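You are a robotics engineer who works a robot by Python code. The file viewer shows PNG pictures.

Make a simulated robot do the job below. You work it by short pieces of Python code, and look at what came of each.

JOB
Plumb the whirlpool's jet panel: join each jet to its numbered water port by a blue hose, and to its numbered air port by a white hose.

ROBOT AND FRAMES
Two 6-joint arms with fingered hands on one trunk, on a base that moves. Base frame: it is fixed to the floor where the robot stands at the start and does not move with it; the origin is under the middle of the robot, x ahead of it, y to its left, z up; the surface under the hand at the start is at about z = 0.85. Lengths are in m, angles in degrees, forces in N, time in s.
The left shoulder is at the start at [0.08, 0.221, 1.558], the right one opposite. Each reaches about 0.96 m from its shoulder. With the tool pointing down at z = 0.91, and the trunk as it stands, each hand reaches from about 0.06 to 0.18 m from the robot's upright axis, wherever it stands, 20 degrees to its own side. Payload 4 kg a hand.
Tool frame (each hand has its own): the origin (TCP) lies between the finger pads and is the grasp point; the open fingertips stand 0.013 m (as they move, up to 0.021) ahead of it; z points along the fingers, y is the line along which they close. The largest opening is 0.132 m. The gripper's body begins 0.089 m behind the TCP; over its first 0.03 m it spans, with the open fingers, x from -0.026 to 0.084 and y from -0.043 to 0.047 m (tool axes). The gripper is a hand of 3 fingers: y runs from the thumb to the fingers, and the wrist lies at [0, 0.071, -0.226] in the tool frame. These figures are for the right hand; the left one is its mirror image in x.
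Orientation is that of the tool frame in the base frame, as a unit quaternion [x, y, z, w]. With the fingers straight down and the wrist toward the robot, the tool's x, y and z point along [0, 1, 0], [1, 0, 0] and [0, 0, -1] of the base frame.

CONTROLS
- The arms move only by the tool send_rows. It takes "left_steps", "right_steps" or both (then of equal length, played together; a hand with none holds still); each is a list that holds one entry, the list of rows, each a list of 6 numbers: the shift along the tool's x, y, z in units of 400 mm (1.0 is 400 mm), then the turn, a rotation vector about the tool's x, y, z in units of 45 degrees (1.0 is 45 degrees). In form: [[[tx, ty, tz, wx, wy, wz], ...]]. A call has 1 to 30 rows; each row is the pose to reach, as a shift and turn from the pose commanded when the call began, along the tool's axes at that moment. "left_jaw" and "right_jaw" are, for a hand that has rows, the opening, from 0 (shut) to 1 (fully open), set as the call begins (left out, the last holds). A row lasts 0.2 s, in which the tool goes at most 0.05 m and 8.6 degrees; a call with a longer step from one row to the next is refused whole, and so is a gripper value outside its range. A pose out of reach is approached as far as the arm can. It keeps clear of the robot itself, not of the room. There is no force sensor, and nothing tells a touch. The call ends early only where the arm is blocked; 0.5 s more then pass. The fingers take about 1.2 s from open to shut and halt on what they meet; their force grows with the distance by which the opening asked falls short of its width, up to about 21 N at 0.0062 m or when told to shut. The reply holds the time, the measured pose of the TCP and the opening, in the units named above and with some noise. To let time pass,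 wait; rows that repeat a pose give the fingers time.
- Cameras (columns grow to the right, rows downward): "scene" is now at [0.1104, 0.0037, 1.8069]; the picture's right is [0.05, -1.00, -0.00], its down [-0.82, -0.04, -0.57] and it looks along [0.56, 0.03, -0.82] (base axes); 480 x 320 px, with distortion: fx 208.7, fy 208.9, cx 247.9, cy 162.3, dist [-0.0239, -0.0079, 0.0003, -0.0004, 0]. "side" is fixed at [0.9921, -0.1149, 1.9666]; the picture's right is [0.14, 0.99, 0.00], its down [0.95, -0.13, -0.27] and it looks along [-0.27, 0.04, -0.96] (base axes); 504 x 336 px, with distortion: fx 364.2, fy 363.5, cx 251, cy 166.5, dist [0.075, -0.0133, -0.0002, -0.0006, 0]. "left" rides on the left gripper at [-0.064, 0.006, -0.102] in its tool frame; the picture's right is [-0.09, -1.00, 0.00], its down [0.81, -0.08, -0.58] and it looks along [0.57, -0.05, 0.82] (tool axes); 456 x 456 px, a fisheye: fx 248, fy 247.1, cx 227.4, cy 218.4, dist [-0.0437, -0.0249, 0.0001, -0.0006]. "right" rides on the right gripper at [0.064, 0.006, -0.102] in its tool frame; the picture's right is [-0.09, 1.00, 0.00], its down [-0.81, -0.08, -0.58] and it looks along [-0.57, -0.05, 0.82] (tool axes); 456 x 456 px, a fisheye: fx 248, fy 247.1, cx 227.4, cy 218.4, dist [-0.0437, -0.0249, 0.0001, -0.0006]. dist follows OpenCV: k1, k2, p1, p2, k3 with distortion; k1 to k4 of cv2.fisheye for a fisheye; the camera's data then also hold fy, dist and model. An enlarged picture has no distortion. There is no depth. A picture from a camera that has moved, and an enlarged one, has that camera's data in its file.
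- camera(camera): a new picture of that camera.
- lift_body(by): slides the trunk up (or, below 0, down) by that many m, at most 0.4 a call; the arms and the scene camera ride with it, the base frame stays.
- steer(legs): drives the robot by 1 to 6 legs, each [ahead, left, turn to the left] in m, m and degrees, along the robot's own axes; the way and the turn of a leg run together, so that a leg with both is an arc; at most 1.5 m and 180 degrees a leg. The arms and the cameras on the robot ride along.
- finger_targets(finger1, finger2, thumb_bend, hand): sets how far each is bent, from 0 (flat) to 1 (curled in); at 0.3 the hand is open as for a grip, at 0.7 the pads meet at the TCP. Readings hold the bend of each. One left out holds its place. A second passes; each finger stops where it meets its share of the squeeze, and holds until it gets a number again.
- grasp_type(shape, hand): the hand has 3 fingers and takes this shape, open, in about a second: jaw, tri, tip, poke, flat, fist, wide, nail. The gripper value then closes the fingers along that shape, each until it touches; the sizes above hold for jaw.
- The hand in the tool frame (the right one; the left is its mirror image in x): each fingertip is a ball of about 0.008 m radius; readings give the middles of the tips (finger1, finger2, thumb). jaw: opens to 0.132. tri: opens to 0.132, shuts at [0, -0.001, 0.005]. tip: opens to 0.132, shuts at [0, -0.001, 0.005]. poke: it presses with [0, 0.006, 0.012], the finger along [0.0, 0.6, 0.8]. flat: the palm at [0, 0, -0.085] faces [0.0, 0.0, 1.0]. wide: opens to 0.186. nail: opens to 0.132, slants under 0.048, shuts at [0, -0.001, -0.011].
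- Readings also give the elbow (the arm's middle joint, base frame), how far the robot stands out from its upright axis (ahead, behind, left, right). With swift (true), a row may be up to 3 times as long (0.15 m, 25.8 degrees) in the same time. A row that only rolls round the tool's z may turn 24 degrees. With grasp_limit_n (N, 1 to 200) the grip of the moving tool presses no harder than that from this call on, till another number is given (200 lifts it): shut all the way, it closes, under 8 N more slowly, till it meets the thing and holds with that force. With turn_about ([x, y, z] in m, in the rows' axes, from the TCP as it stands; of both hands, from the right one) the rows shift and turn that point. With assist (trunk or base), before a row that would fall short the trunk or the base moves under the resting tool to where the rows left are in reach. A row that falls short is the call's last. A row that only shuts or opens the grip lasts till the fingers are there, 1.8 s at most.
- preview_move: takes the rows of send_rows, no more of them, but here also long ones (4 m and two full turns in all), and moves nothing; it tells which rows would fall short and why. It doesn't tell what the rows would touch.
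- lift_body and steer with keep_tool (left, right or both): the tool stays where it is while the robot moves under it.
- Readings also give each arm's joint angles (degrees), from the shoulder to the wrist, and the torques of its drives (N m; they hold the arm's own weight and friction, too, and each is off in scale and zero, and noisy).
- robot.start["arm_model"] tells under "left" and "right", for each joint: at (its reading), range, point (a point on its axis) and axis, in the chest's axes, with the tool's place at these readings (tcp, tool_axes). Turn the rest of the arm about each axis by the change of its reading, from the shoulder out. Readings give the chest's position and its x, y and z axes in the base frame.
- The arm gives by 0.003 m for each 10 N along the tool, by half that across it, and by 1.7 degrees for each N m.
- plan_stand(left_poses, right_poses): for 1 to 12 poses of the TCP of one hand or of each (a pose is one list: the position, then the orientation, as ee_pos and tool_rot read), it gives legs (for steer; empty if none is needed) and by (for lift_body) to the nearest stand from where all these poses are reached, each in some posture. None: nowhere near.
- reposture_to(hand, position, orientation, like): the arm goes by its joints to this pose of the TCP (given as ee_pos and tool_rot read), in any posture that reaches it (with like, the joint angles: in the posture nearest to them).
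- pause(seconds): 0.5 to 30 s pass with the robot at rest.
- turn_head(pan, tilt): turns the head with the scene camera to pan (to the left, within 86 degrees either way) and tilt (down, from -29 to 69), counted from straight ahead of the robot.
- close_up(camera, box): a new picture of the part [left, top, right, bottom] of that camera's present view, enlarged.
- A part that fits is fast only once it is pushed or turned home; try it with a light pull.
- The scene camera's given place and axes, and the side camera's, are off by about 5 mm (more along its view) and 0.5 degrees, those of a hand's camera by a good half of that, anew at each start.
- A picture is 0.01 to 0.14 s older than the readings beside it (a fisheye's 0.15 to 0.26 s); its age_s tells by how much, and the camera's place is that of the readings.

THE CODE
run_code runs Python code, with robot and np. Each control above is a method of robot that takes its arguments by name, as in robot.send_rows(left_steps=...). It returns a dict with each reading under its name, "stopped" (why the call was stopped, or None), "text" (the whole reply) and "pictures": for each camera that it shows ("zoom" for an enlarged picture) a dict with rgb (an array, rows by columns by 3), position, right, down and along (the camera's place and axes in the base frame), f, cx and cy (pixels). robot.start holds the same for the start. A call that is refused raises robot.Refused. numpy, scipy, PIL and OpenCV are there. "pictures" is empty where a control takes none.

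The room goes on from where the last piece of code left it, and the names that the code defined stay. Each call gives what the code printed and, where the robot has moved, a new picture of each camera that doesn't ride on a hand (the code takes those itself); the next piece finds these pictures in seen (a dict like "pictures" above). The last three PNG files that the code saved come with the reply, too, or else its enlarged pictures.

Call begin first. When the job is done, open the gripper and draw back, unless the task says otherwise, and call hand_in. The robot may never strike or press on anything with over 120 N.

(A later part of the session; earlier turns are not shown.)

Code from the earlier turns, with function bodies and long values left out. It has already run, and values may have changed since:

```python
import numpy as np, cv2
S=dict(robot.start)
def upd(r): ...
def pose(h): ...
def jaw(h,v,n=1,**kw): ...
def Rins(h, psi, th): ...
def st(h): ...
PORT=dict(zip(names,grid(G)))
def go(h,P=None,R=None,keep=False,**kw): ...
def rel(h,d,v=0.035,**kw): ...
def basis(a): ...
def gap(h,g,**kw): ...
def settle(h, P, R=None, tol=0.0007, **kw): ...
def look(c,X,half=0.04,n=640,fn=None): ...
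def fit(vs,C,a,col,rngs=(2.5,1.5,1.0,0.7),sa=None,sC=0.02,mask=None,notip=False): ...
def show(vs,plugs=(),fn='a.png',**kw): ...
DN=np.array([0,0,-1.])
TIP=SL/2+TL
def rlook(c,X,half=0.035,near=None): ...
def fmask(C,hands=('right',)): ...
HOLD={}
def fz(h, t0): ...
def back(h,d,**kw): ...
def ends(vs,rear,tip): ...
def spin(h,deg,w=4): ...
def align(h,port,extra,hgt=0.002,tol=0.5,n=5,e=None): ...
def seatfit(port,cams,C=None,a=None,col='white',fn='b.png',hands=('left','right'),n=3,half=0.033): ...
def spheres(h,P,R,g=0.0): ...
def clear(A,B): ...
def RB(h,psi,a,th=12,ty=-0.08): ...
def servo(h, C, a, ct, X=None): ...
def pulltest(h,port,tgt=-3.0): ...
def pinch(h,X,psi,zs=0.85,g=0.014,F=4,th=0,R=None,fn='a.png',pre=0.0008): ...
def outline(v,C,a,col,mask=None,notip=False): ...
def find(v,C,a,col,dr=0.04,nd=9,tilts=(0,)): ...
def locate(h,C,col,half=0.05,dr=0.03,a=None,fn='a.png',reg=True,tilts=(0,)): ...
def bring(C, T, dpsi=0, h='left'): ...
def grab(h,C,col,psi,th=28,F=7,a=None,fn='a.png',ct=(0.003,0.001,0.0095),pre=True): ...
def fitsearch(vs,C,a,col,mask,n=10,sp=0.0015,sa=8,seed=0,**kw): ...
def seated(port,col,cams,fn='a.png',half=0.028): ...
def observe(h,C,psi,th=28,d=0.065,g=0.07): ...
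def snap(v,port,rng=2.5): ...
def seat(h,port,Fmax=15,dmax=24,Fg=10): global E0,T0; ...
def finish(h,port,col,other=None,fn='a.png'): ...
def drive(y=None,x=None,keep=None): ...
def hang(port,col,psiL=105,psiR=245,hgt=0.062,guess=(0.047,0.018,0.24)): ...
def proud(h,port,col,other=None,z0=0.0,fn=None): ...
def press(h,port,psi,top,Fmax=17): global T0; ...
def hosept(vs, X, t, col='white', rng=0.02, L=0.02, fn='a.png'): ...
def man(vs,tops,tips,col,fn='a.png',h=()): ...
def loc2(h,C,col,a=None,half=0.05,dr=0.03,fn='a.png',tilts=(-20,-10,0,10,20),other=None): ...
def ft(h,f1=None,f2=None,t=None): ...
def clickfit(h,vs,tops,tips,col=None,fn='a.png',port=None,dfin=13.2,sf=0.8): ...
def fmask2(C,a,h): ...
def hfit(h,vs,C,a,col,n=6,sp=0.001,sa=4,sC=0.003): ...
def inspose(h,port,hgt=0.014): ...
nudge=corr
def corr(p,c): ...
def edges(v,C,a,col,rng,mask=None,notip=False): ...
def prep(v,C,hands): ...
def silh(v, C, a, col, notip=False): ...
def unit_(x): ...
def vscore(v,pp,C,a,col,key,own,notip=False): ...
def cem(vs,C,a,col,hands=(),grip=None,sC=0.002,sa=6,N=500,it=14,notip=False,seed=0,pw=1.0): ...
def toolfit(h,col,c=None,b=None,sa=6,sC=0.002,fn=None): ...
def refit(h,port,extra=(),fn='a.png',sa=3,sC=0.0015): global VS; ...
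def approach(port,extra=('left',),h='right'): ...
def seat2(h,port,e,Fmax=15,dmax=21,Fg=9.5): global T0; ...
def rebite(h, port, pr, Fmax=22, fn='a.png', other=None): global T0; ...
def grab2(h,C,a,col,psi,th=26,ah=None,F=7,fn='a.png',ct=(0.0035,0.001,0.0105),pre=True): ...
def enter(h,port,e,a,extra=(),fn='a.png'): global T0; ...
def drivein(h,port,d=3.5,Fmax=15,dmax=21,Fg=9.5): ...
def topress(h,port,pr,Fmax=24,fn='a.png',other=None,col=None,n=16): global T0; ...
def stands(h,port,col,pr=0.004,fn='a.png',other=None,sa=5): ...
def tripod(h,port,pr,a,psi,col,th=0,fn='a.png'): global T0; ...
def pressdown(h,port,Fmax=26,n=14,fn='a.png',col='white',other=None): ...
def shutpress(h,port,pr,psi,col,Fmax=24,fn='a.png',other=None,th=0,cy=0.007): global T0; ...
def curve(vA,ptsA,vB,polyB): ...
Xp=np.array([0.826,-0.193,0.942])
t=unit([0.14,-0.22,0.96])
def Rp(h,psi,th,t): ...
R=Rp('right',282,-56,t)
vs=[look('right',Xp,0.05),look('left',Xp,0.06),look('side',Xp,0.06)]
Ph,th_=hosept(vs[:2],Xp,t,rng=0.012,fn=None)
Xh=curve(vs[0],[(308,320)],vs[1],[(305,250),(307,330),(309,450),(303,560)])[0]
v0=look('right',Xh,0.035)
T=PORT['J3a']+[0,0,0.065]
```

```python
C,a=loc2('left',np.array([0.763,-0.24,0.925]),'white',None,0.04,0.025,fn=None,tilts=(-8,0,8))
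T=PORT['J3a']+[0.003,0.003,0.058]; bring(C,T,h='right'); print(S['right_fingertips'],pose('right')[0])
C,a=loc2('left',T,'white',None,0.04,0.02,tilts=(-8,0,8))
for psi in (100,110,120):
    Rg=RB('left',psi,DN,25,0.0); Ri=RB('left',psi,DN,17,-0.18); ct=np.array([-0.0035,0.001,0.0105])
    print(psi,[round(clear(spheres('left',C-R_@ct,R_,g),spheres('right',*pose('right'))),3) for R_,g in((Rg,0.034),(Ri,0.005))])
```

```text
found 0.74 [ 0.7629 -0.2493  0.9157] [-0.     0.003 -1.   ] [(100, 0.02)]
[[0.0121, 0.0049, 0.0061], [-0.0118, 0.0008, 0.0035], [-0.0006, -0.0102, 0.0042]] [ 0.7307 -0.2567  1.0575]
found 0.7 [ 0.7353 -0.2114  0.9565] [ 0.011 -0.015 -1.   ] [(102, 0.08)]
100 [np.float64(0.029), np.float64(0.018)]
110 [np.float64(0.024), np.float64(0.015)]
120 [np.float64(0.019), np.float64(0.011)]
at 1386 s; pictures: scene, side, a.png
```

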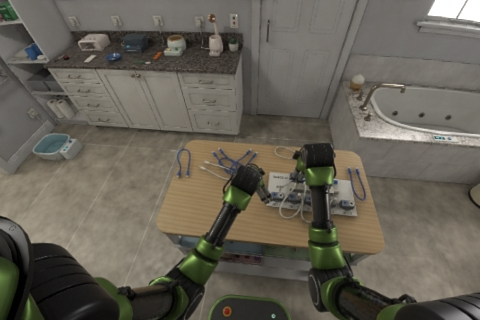

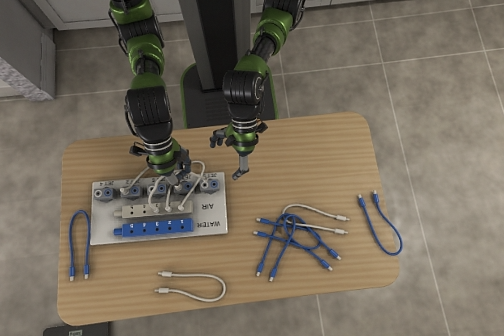

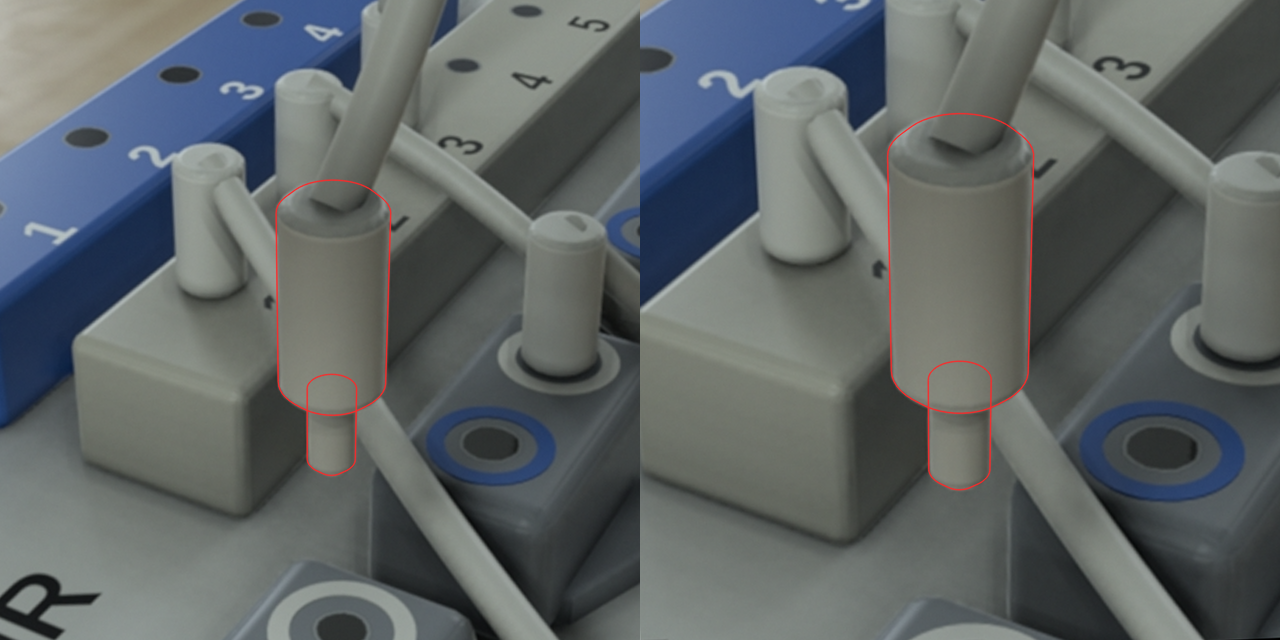

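```python
grab2('left',C,a,'white',105,th=25,F=6,fn='b.png')
PR,RR=pose('right'); go('right',np.array([0.74,-0.30,0.995]),Rins('right',255,22),v=0.012,w=4); print(S['right_fingertips'])
e,a=approach('J3a',extra=('right',),h='left'); print(S['left_fingertips'])
```

```text
clear 0.027
found 0.64 [ 0.7353 -0.2122  0.9559] [-0.    -0.009 -1.   ] [(102, 0.09)]
grip err [-1.9 -2.4  1.6] [-0.41 -0.    0.91] 28.0 [(98, 0.01)]
grip err [-0.2  0.1 -1.1] [-0.41  0.    0.91] 24.6 [(98, 0.01)]
[[-11.7, 4.9, 5.1], [11.9, 11.2, 4.9], [0.3, -10.8, 4.7]]
  hold [-0.7  1.4 11.6] [-0.23 -0.12  0.97] 10.9 [(40, 0.02)] [12.6 13.7 12.9]
[[0.0121, 0.0049, 0.0061], [-0.0118, 0.0008, 0.0035], [0.0006, -0.0093, 0.0042]]
clear 0.036
  hold [0.5 2.8 9.8] [-0.28 -0.1   0.96] 5.0 [(14, 0.04)] [13.7 12.6 12.5]
tip-port [-1.5 -0.4 12. ] a [-0.027  0.035 -0.999] [([-0.4, -0.2], 0.54)] 8
  hold [-1.   2.9 11.2] [-0.3  -0.08  0.95] 4.6 [(22, 0.02)] [12.8 13.2 12.5]
tip-port [-1.8 -2.   4.4] a [-0.025  0.026 -0.999] [([-0.4, 0.1], 0.49), ([-0.3, 0.1], 0.25)] 8
  hold [0.3 4.3 9.3] [-0.28 -0.11  0.95] 2.7 [(17, 0.03)] [13.4 11.9 14. ]
tip-port [0.1 0.9 5.6] a [ 0.011  0.021 -1.   ] [([-0.5, 0.0], 0.46), ([-0.6, 0.0], 0.24)] 8
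  hold [0.1 3.6 9.9] [-0.25 -0.04  0.97] 4.5 [(17, 0.08)] [13.2 12.8 12.9]
tip-port [-0.5 -0.8  4.4] a [-0.05  -0.032 -0.998] [([0.1, 0.1], 0.46), ([-0.6, -0.1], 0.22)] 8
[[-0.0119, 0.0039, 0.0035], [0.0122, 0.0109, 0.0059], [-0.0006, -0.0088, 0.003]]
at 1402 s; pictures: scene, side, b.png, a.png
```

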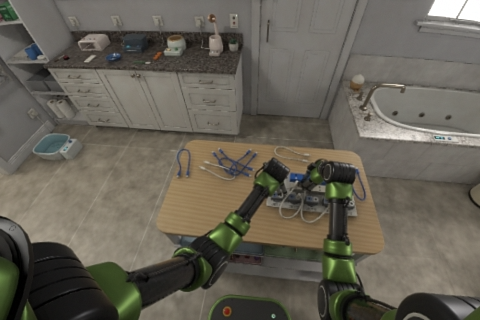

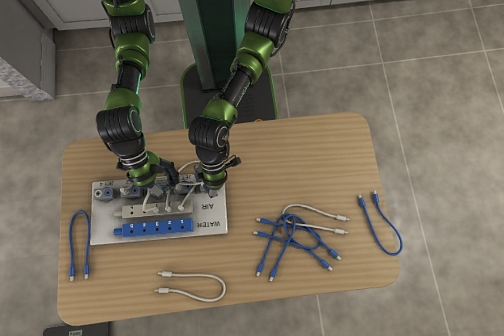

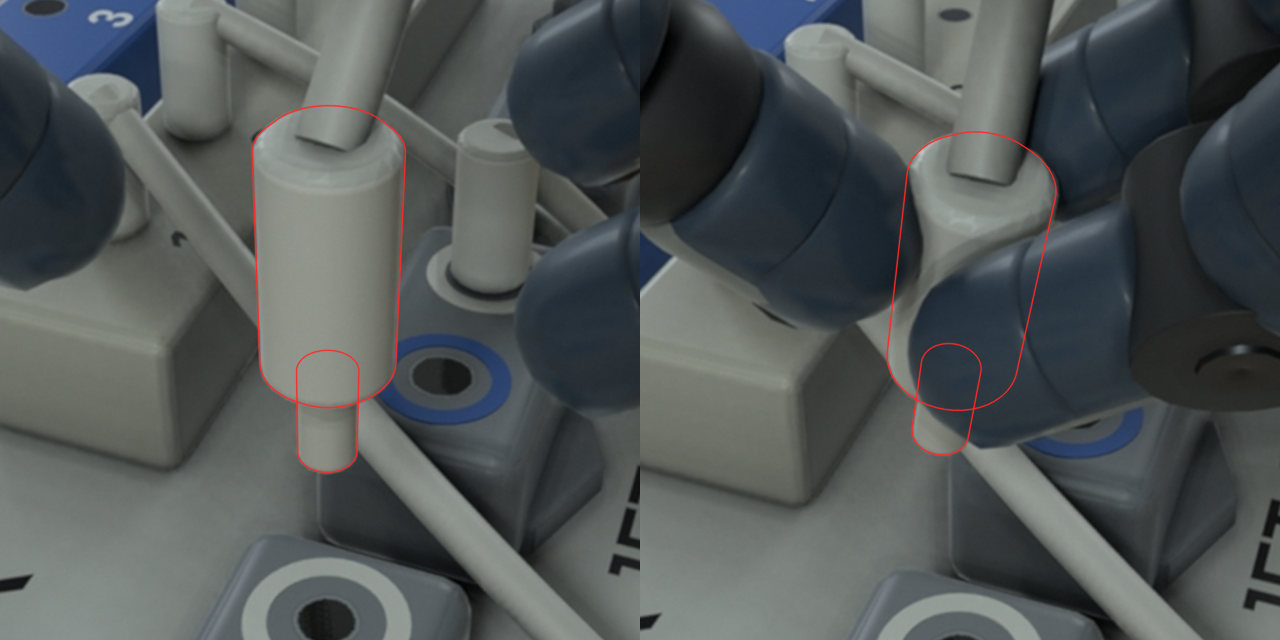

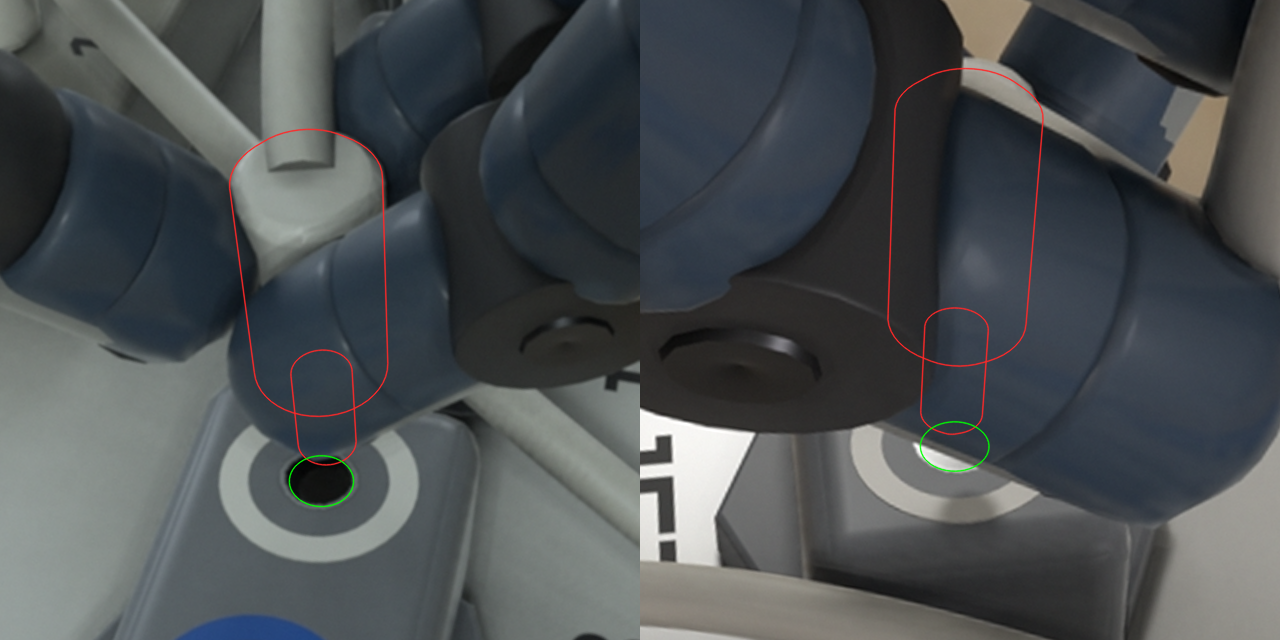

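```python
rel('left',[0,0,0.025],v=0.008); gap('left',0.036,grasp_limit_n=10); jaw('left',0.036/0.132,n=2); back('left',[0.03,0,-0.005],v=0.008)
observe('left',T,105,th=25,d=0.06,g=0.07)
go('right',PR+[0.003,-0.008,0],RR,v=0.012,w=4); print(S['right_fingertips']); upd(robot.pause(seconds=1.5))
C,a=loc2('left',T,'white',None,0.04,0.025,tilts=(-8,0,8))
```

```text
[[0.0121, 0.0049, 0.0061], [-0.0118, 0.0008, 0.0035], [0.0006, -0.0093, 0.0042]]
found 0.67 [ 0.7421 -0.2242  0.9558] [ 0.003 -0.007 -1.   ] [(104, 0.08)]
at 1412 s; pictures: scene, side, a.png
```

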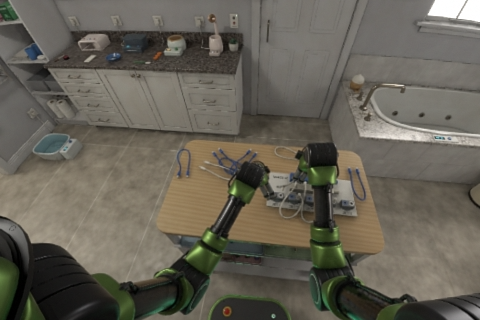

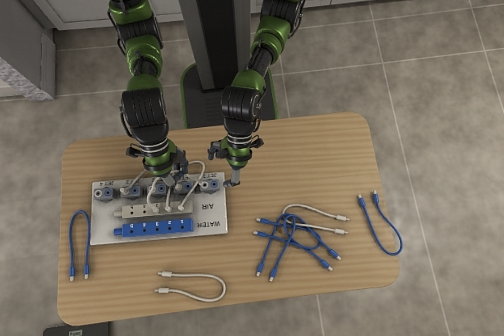

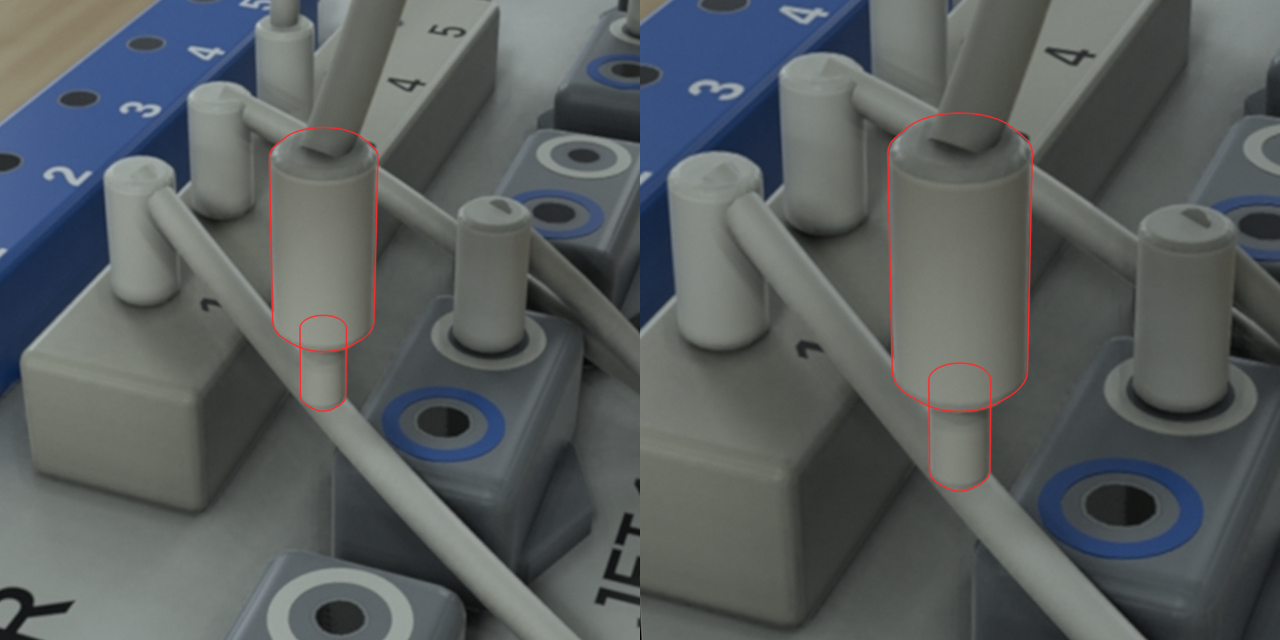

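```python
grab2('left',C,a,'white',80,th=26,F=6,fn='b.png',ct=(0.005,0.001,0.0098))
```

```text
clear 0.036
found 0.75 [ 0.7427 -0.2253  0.9551] [-0.001 -0.009 -1.   ] [(101, 0.01)]
grip err [ 0.4  1.7 -0.8] [-0.43 -0.    0.9 ] 27.3 [(98, 0.01)]
[[-12.3, 11.2, 5.1], [11.5, 10.8, 5.4], [-0.2, -9.0, 4.2]]
  hold [-3.3  5.8 11. ] [-0.34 -0.01  0.94] 11.3 [(54, 0.01)] [11.8 12.9 14.9]
at 1419 s; pictures: scene, side, b.png
```

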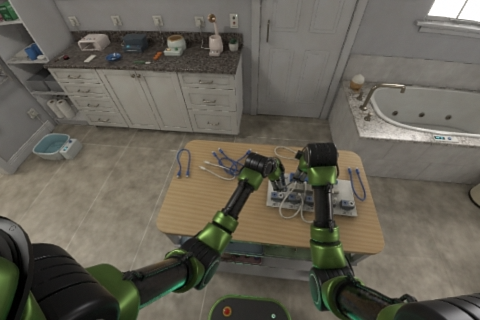

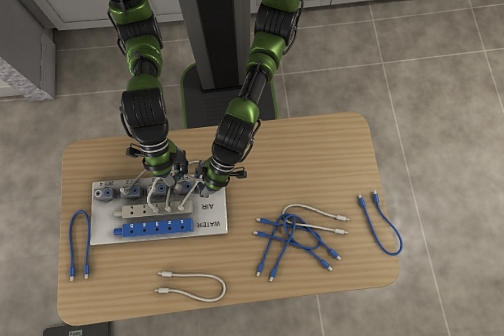

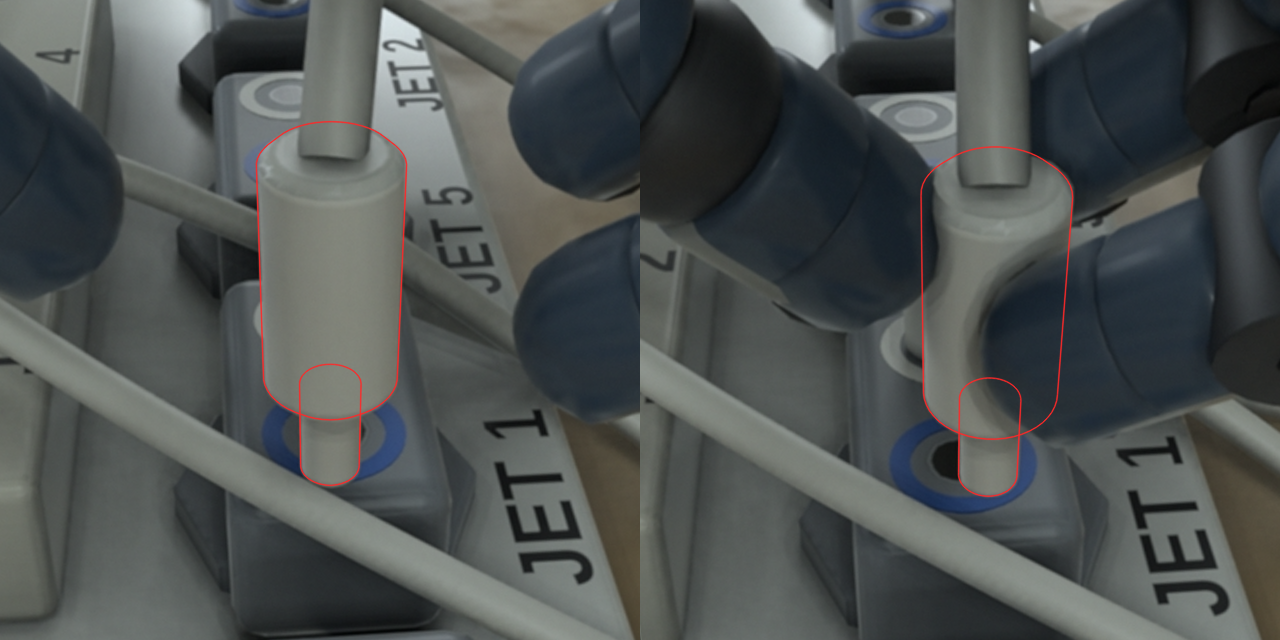

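```python
go('right',np.array([0.738,-0.295,0.995]),Rins('right',255,22),v=0.012,w=4); print(S['right_fingertips'])
e,a=approach('J3a',extra=(),h='left'); print(S['left_fingertips'])
enter('left','J3a',e,a,(),'c.png')
```

```text
[[0.0121, 0.0049, 0.0061], [-0.0118, 0.0008, 0.0035], [0.0006, -0.0093, 0.0042]]
clear 0.052
  hold [-1.5  7.7 12.6] [-0.16  0.1   0.98] 1.4 [(30, 0.11)] [12.5 13.1 13.4]
tip-port [-6.  -8.9 12.7] a [-0.144 -0.164 -0.976] [([0.1, -0.1], 0.57)] 2
Traceback (most recent call last):
  File "code194", line 2, in <module>
    e,a=approach('J3a',extra=(),h='left'); print(S['left_fingertips'])
        ~~~~~~~~^^^^^^^^^^^^^^^^^^^^^^^^^
  File "code146", line 15, in approach
    assert np.hypot(*e[:2])<7
           ^^^^^^^^^^^^^^^^^^
AssertionError
at 1422 s; pictures: scene, side, 2926_zoom.png, 2928_zoom.png
```

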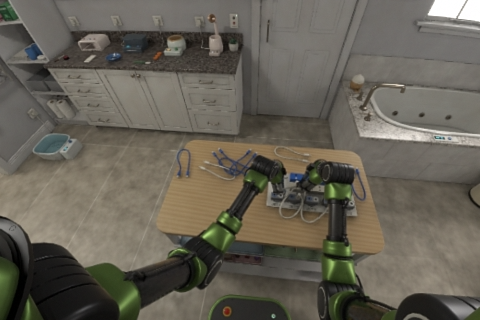

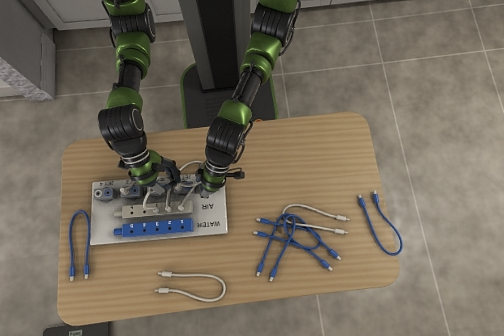

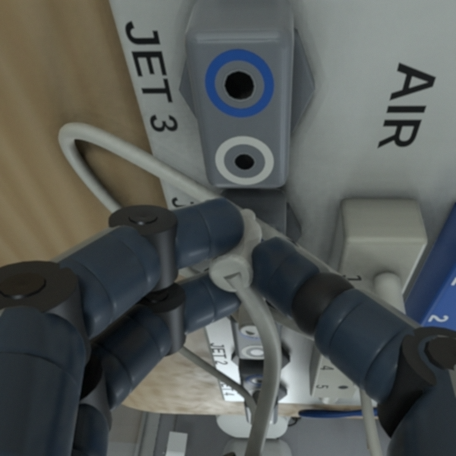

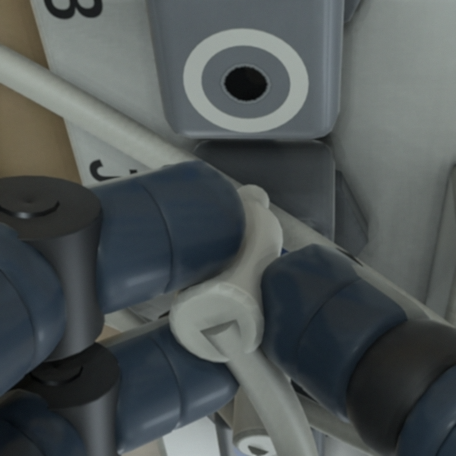

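```python
rel('left',[0,0,0.02],v=0.008); gap('left',0.036,grasp_limit_n=10); jaw('left',0.036/0.132,n=2); back('left',[0.03,0,-0.005],v=0.008)
observe('left',T,80,th=25,d=0.06,g=0.07)
go('right',PR+[0.003,-0.008,-0.005],RR,v=0.012,w=4); print(S['right_fingertips']); upd(robot.pause(seconds=1.5))
C,a=loc2('left',T,'white',None,0.04,0.025,tilts=(-8,0,8))
grab2('left',C,a,'white',80,th=26,F=6,fn='b.png',ct=(0.005,0.001,0.0098))
```

```text
[[0.0121, 0.0049, 0.0061], [-0.0118, 0.0008, 0.0035], [0.0006, -0.0093, 0.0042]]
found 0.52 [ 0.7582 -0.2706  0.9581] [ 0.157 -0.027 -0.987] [(85, 0.18)]
clear -0.008
Traceback (most recent call last):
  File "code195", line 5, in <module>
    grab2('left',C,a,'white',80,th=26,F=6,fn='b.png',ct=(0.005,0.001,0.0098))
    ~~~~~^^^^^^^^^^^^^^^^^^^^^^^^^^^^^^^^^^^^^^^^^^^^^^^^^^^^^^^^^^^^^^^^^^^^
  File "code150", line 5, in grab2
    assert cl>0.006
           ^^^^^^^^
AssertionError
at 1432 s; pictures: scene, side, a.png
```

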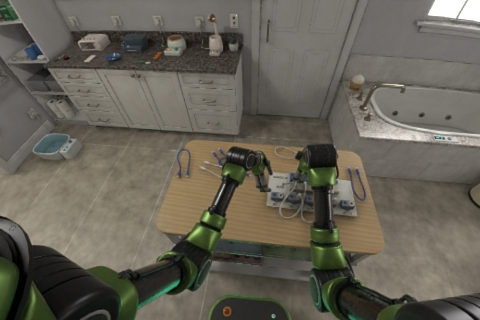

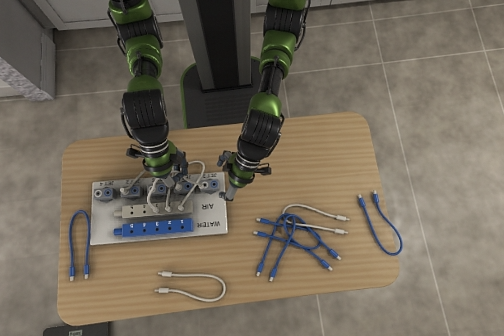

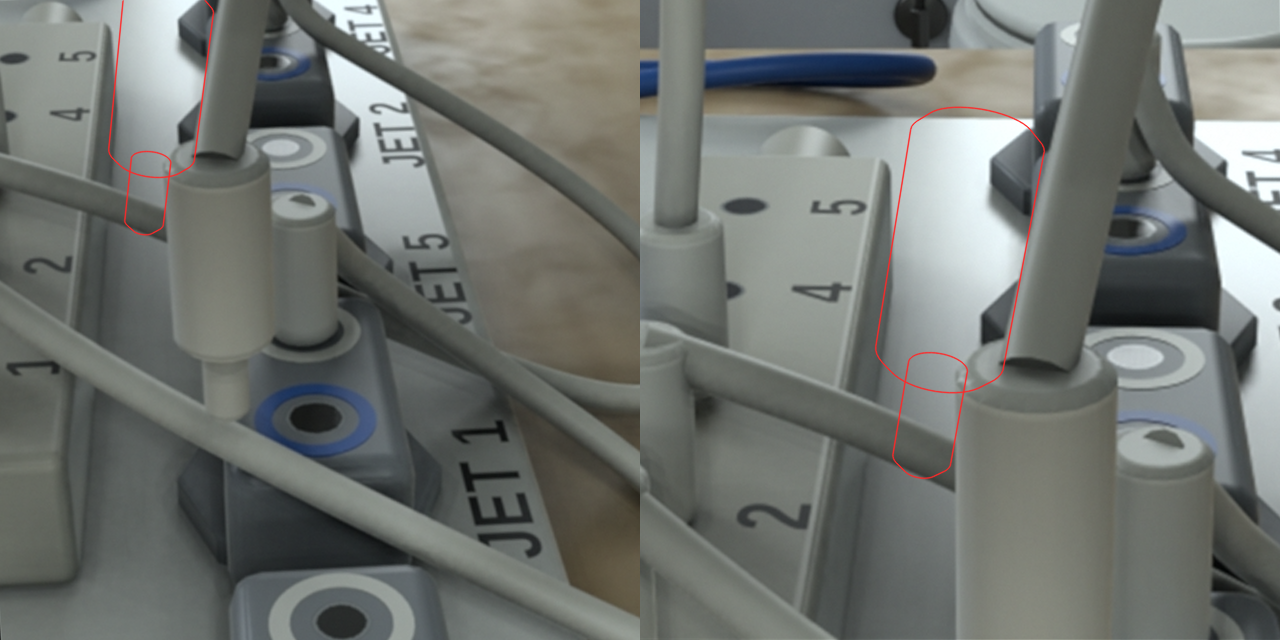

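```python
def wide(v,C,a,col,hands=(),rl=0.03,rd=0.03,sa=4,N=24000,notip=False):
    rs=np.random.RandomState(1); pp=prep(v,C,hands); Rv=np.stack([v['right'],v['down'],v['along']],1); e1,e2=basis(a); out=[]
    X=(rs.rand(N,3)*2-1)*[rl,rl,rd]@Rv.T; A=unit_(a+np.radians(sa)*(rs.randn(N,1)*e1+rs.randn(N,1)*e2))
    sc=np.concatenate([vscore(v,pp,C+X[i:i+6000],A[i:i+6000],col,'c',False,notip) for i in range(0,N,6000)])
    idx=np.argsort(-sc)[:60]; Xs=np.repeat(X[idx],100,0); As=np.repeat(A[idx],100,0)
    for s in (0.0015,0.0007):
        w=unit_(C+Xs-v['position']); X2=Xs+rs.randn(len(Xs),3)*s+w*rs.randn(len(Xs),1)*s*5; A2=unit_(As+rs.randn(len(Xs),3)*s*25)
        s2=vscore(v,pp,C+X2,A2,col,'c',False,notip).reshape(60,100); j=s2.argmax(1)+np.arange(60)*100; Xs=np.repeat(X2[j],100,0); As=np.repeat(A2[j],100,0)
    k=s2.max(1).argmax(); return C+X2[j[k]],A2[j[k]],float(s2.max())
def loc2(h,C,col,a=None,half=0.05,dr=0.03,fn='a.png',tilts=None,sa=5):
    a=DN if a is None else a
    v=look(h,C+a*0.006,half); C1,a1,sc=wide(v,C,a,col,(h,),half-0.015,dr,sa)
    v2=look(h,C1+a1*0.006,0.03); C1,a1,sc2=cem([v2],C1,a1,col,(h,),None,0.0025,4,it=8)
    C2,a2,q=fit([v2],C1,a1,col,sa=4,mask=fmask(C1,(h,)),rngs=(0.8,0.6)); print('found',round(sc,1),sc2,C2,a2.round(3),q)
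    if fn: show([v,v2],[(C2,a2,col)],fn)
    assert sc2>12, 'poor find'
    return C2,a2
C,a=loc2('left',T,'white',None,0.04,0.025)
grab2('left',C,a,'white',80,th=26,F=6,fn='b.png',ct=(0.005,0.001,0.0098))
```

```text
found 14.3 12.0 [ 0.7529 -0.2258  0.9545] [-0.001 -0.004 -1.   ] [(105, 0.04)]
Traceback (most recent call last):
  File "code196", line 18, in <module>
    C,a=loc2('left',T,'white',None,0.04,0.025)
        ~~~~^^^^^^^^^^^^^^^^^^^^^^^^^^^^^^^^^^
  File "code196", line 16, in loc2
    assert sc2>12, 'poor find'
           ^^^^^^
AssertionError: poor find
at 1432 s; pictures: a.png
```

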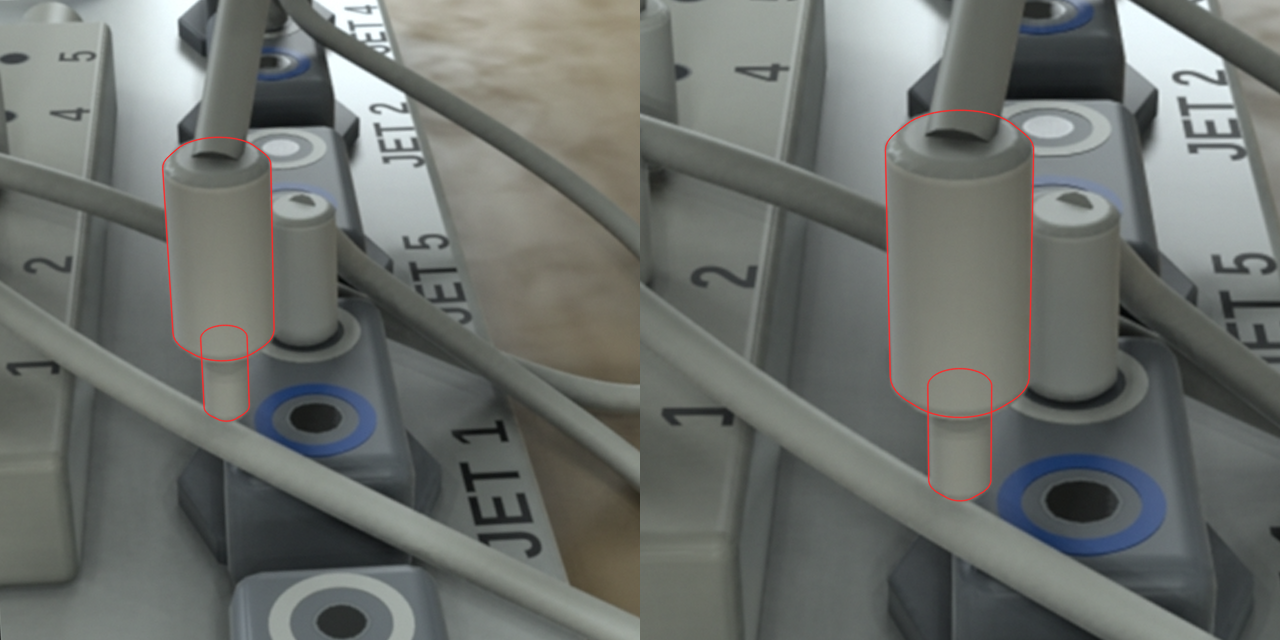

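```python
def loc2(h,C,col,a=None,half=0.05,dr=0.03,fn='a.png',tilts=None,sa=5):
    a=DN if a is None else a
    v=look(h,C+a*0.006,half); C1,a1,sc=wide(v,C,a,col,(h,),half-0.015,dr,sa)
    v2=look(h,C1+a1*0.006,0.03); C1,a1,sc2=cem([v2],C1,a1,col,(h,),None,0.0025,4,it=8)
    C2,a2,q=fit([v2],C1,a1,col,sa=4,mask=fmask(C1,(h,)),rngs=(0.8,0.6)); print('found',round(sc,1),sc2,C2,a2.round(3),q)
    if fn or sc2<=7: show([v,v2],[(C2,a2,col)],fn or 'a.png')
    assert sc2>7, 'poor find'
    return C2,a2
grab2('left',np.array([0.7529,-0.2258,0.9545]),DN,'white',80,th=26,F=6,fn='b.png',ct=(0.005,0.001,0.0098))
gap('right',0.05,grasp_limit_n=10); jaw('right',0.05/0.132,n=3); back('right',[0.02,0,-0.045],v=0.01)
toolfit('left','white',fn='a.png'); look('side',[0.76,-0.28,0.95],0.16,800,'c.png')
```

```text
clear 0.034
found 23.3 21.2 [ 0.7548 -0.2268  0.9545] [-0.007 -0.026 -1.   ] [(102, 0.01)]
grip err [-2.9  0.7 -0.2] [-0.44 -0.    0.9 ] 19.8 [(93, 0.01)]
grip err [-3.   0.8 -0.3] [-0.44 -0.    0.9 ] 20.1 [(96, 0.03)]
grip err [ 0.6  2.2 -1.1] [-0.47 -0.    0.88] 16.8 [(96, 0.01)]
[[-12.1, 6.5, 5.8], [12.4, 8.1, 5.3], [0.8, -10.2, 4.2]]
  hold [-1.3  3.1 10.3] [-0.25 -0.08  0.96] 11.3 [(40, 0.02)] [12.  12.8 13.7]
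  hold [-1.3  3.1 10.5] [-0.26 -0.08  0.96] 11.6 [(37, 0.02)] [12.1 12.6 13.8]
at 1444 s; pictures: scene, side, b.png, a.png, c.png
```

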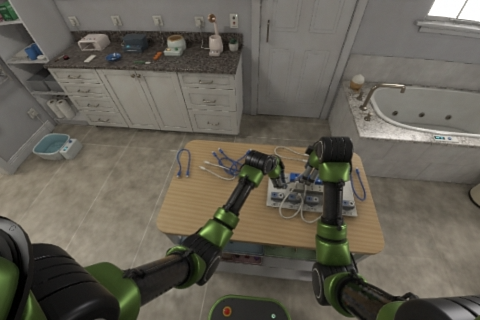

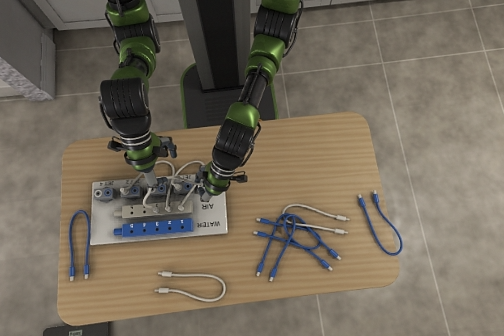

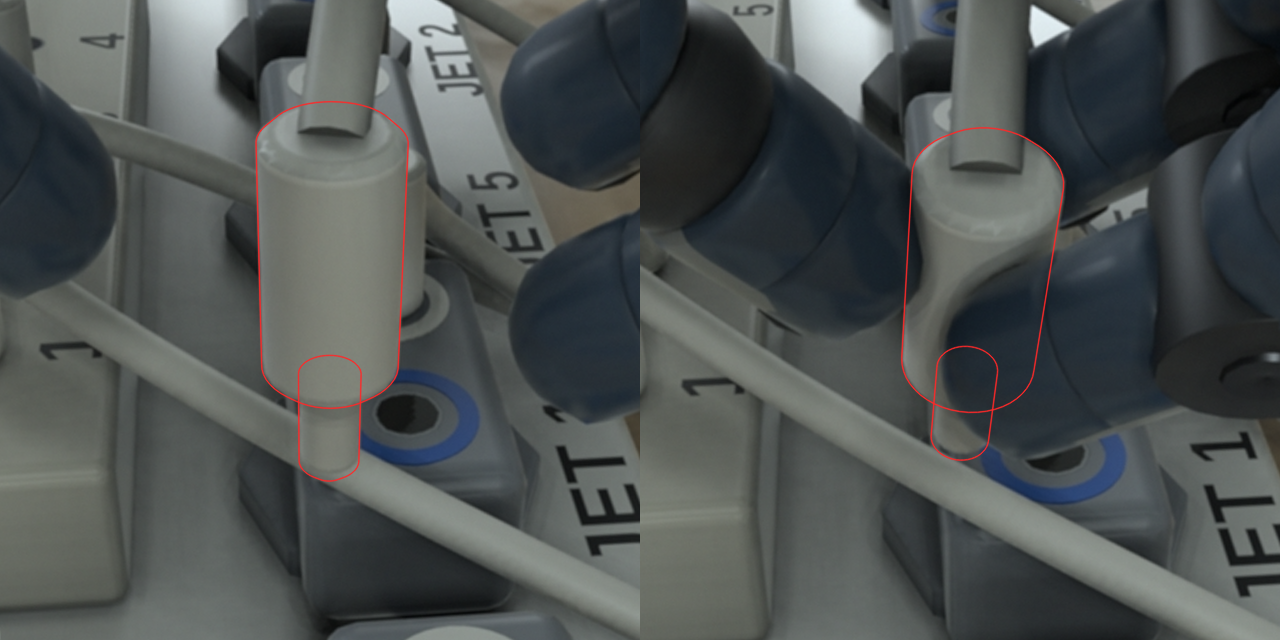

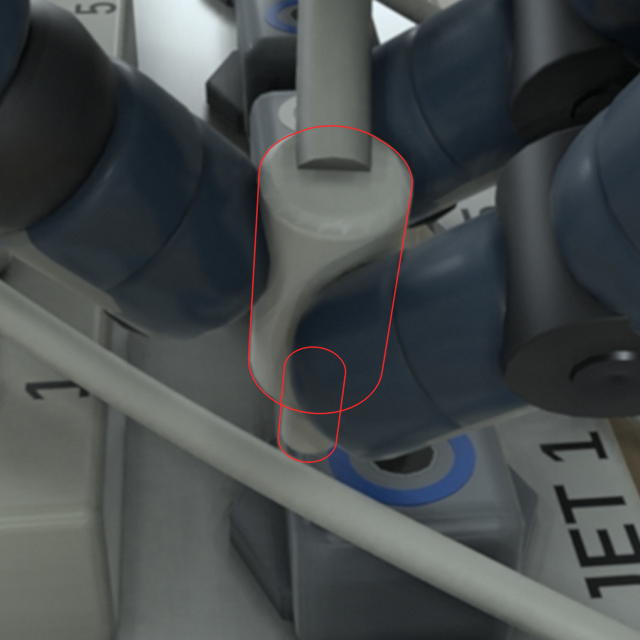

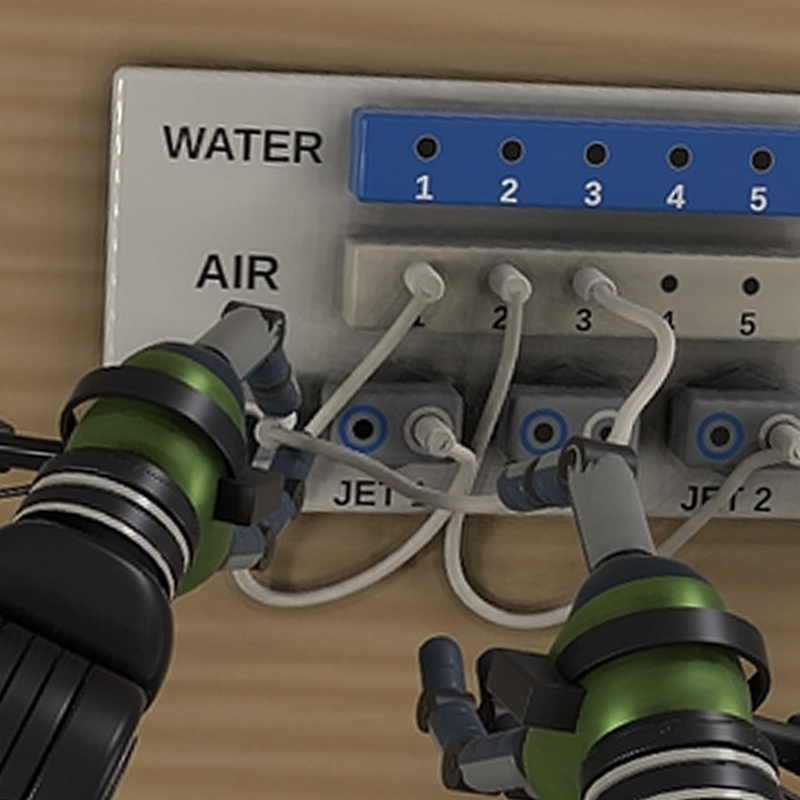

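```python
rel('right',[-0.05,-0.03,0.02],v=0.02)
observe('right',PORT['J3a']+[0,0,0.015],215,th=32,d=0.15,g=0.09)
e,a=approach('J3a',extra=('right',),h='left'); print(S['left_fingertips'])
enter('left','J3a',e,a,('right',),'c.png')
```

```text
clear 0.09
  hold [-1.4  3.2 10.3] [-0.29 -0.08  0.96] 10.2 [(40, 0.07)] [11.9 12.6 13.8]
tip-port [-0.8 -1.6  9.6] a [ 0.006  0.029 -1.   ] [([-0.4, 0.0], 0.53)] 2
  hold [-0.2  1.6  9.3] [-0.19 -0.08  0.98] 10.1 [(38, 0.0)] [13.2 13.  12.2]
tip-port [-0.6 -1.3  7.6] a [-0.016 -0.095 -0.995] [([-0.5, 0.0], 0.47), ([-0.1, -0.1], 0.73)] 4
  hold [-0.4  2.6  9.4] [-0.2  -0.08  0.98] 11.9 [(31, 0.02)] [12.8 12.7 13.2]
tip-port [-0.1 -0.   4.4] a [-0.015 -0.093 -0.996] [([-0.5, 0.0], 0.41), ([-0.1, -0.1], 0.67)] 3
[[-0.0121, 0.0065, 0.0058], [0.0124, 0.0081, 0.0053], [0.0008, -0.0102, 0.0042]]
  hold [-1.1  2.7 10.3] [-0.19 -0.08  0.98] 13.2 [(40, 0.03)] [12.2 13.2 13.4]
tip-port [-0.5 -1.1  1.4] a [-0.018 -0.096 -0.995] [([-0.2, 0.4], 0.47)] 1
  hold [-0.8  3.4 10.3] [-0.2  -0.08  0.98] 10.9 [(34, 0.03)] [12.3 12.7 14. ]
tip-port [-1.1 -0.1  2. ] a [-0.012 -0.093 -0.996] [([-0.5, 0.1], 0.42)] 3
F [-0.9  0.8  2.4]
at 1454 s; pictures: scene, side, a.png, c.png
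```

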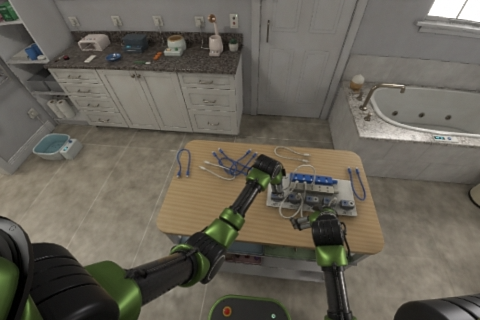

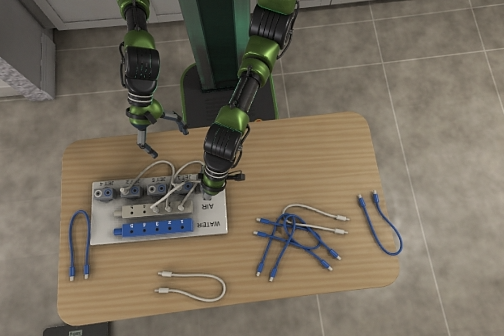

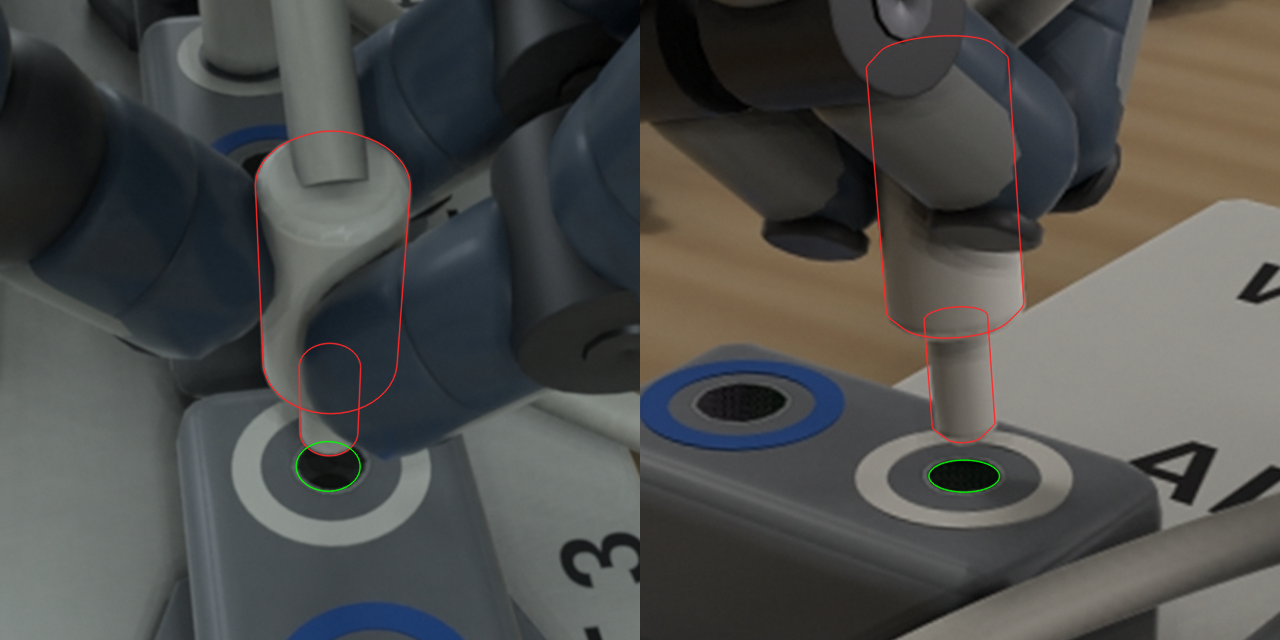

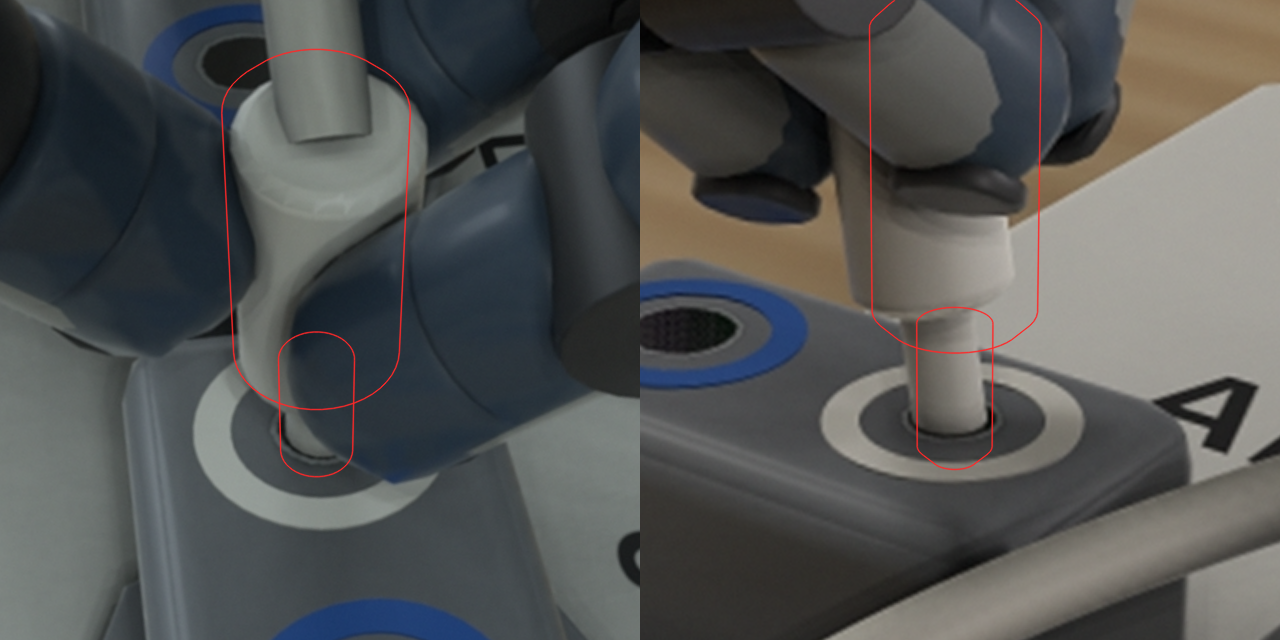

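```python
def fit2(h,port,other,dep,fn='a.png',sa=4,a0=None):
    col=HOLD[h][2]; X=PORT[port]+[0,0,0.012]; vs=[snap(rlook(c,X,0.028),port) for c in (h,other)]
    a0=DN if a0 is None else a0; C0=PORT[port]-a0*(TIP-dep); nt=dep>0.0005
    C,a,sc=cem(vs,C0,a0,col,(h,),None,0.002,sa,notip=nt)
    C,a,q=fit(vs,C,a,col,mask=fmask(C,(h,)),sa=2,sC=0.001,rngs=(0.7,0.5),notip=nt)
    e=(C+a*TIP-PORT[port])*1000; print('tip-port',e.round(1),'a',a.round(3),sc,q,[v['snap'] for v in vs])
    if fn: show(vs,[(C,a,col)],fn,ports=[port])
    return e,a
e,a=fit2('left','J3a','right',0.001,fn='b.png')
nudge('left',[0,0,e[2]],a,e[2]/1000-0.003)
e,a=fit2('left','J3a','right',0.004)
```

```text
tip-port [ 0.   0.8 -1.4] a [-0.    -0.108 -0.994] 7.2 [(17, 0.01), (27, 0.08)] [([-0.6, 0.1], 0.31), ([0.1, 0.0], 0.46)]
tip-port [ 0.1  0.2 -3.2] a [-0.033 -0.017 -0.999] 5.8 [(13, 0.02), (21, 0.05)] [([-0.4, 0.4], 0.29), ([-0.2, 0.0], 0.47)]
at 1455 s; pictures: scene, side, b.png, a.png
```

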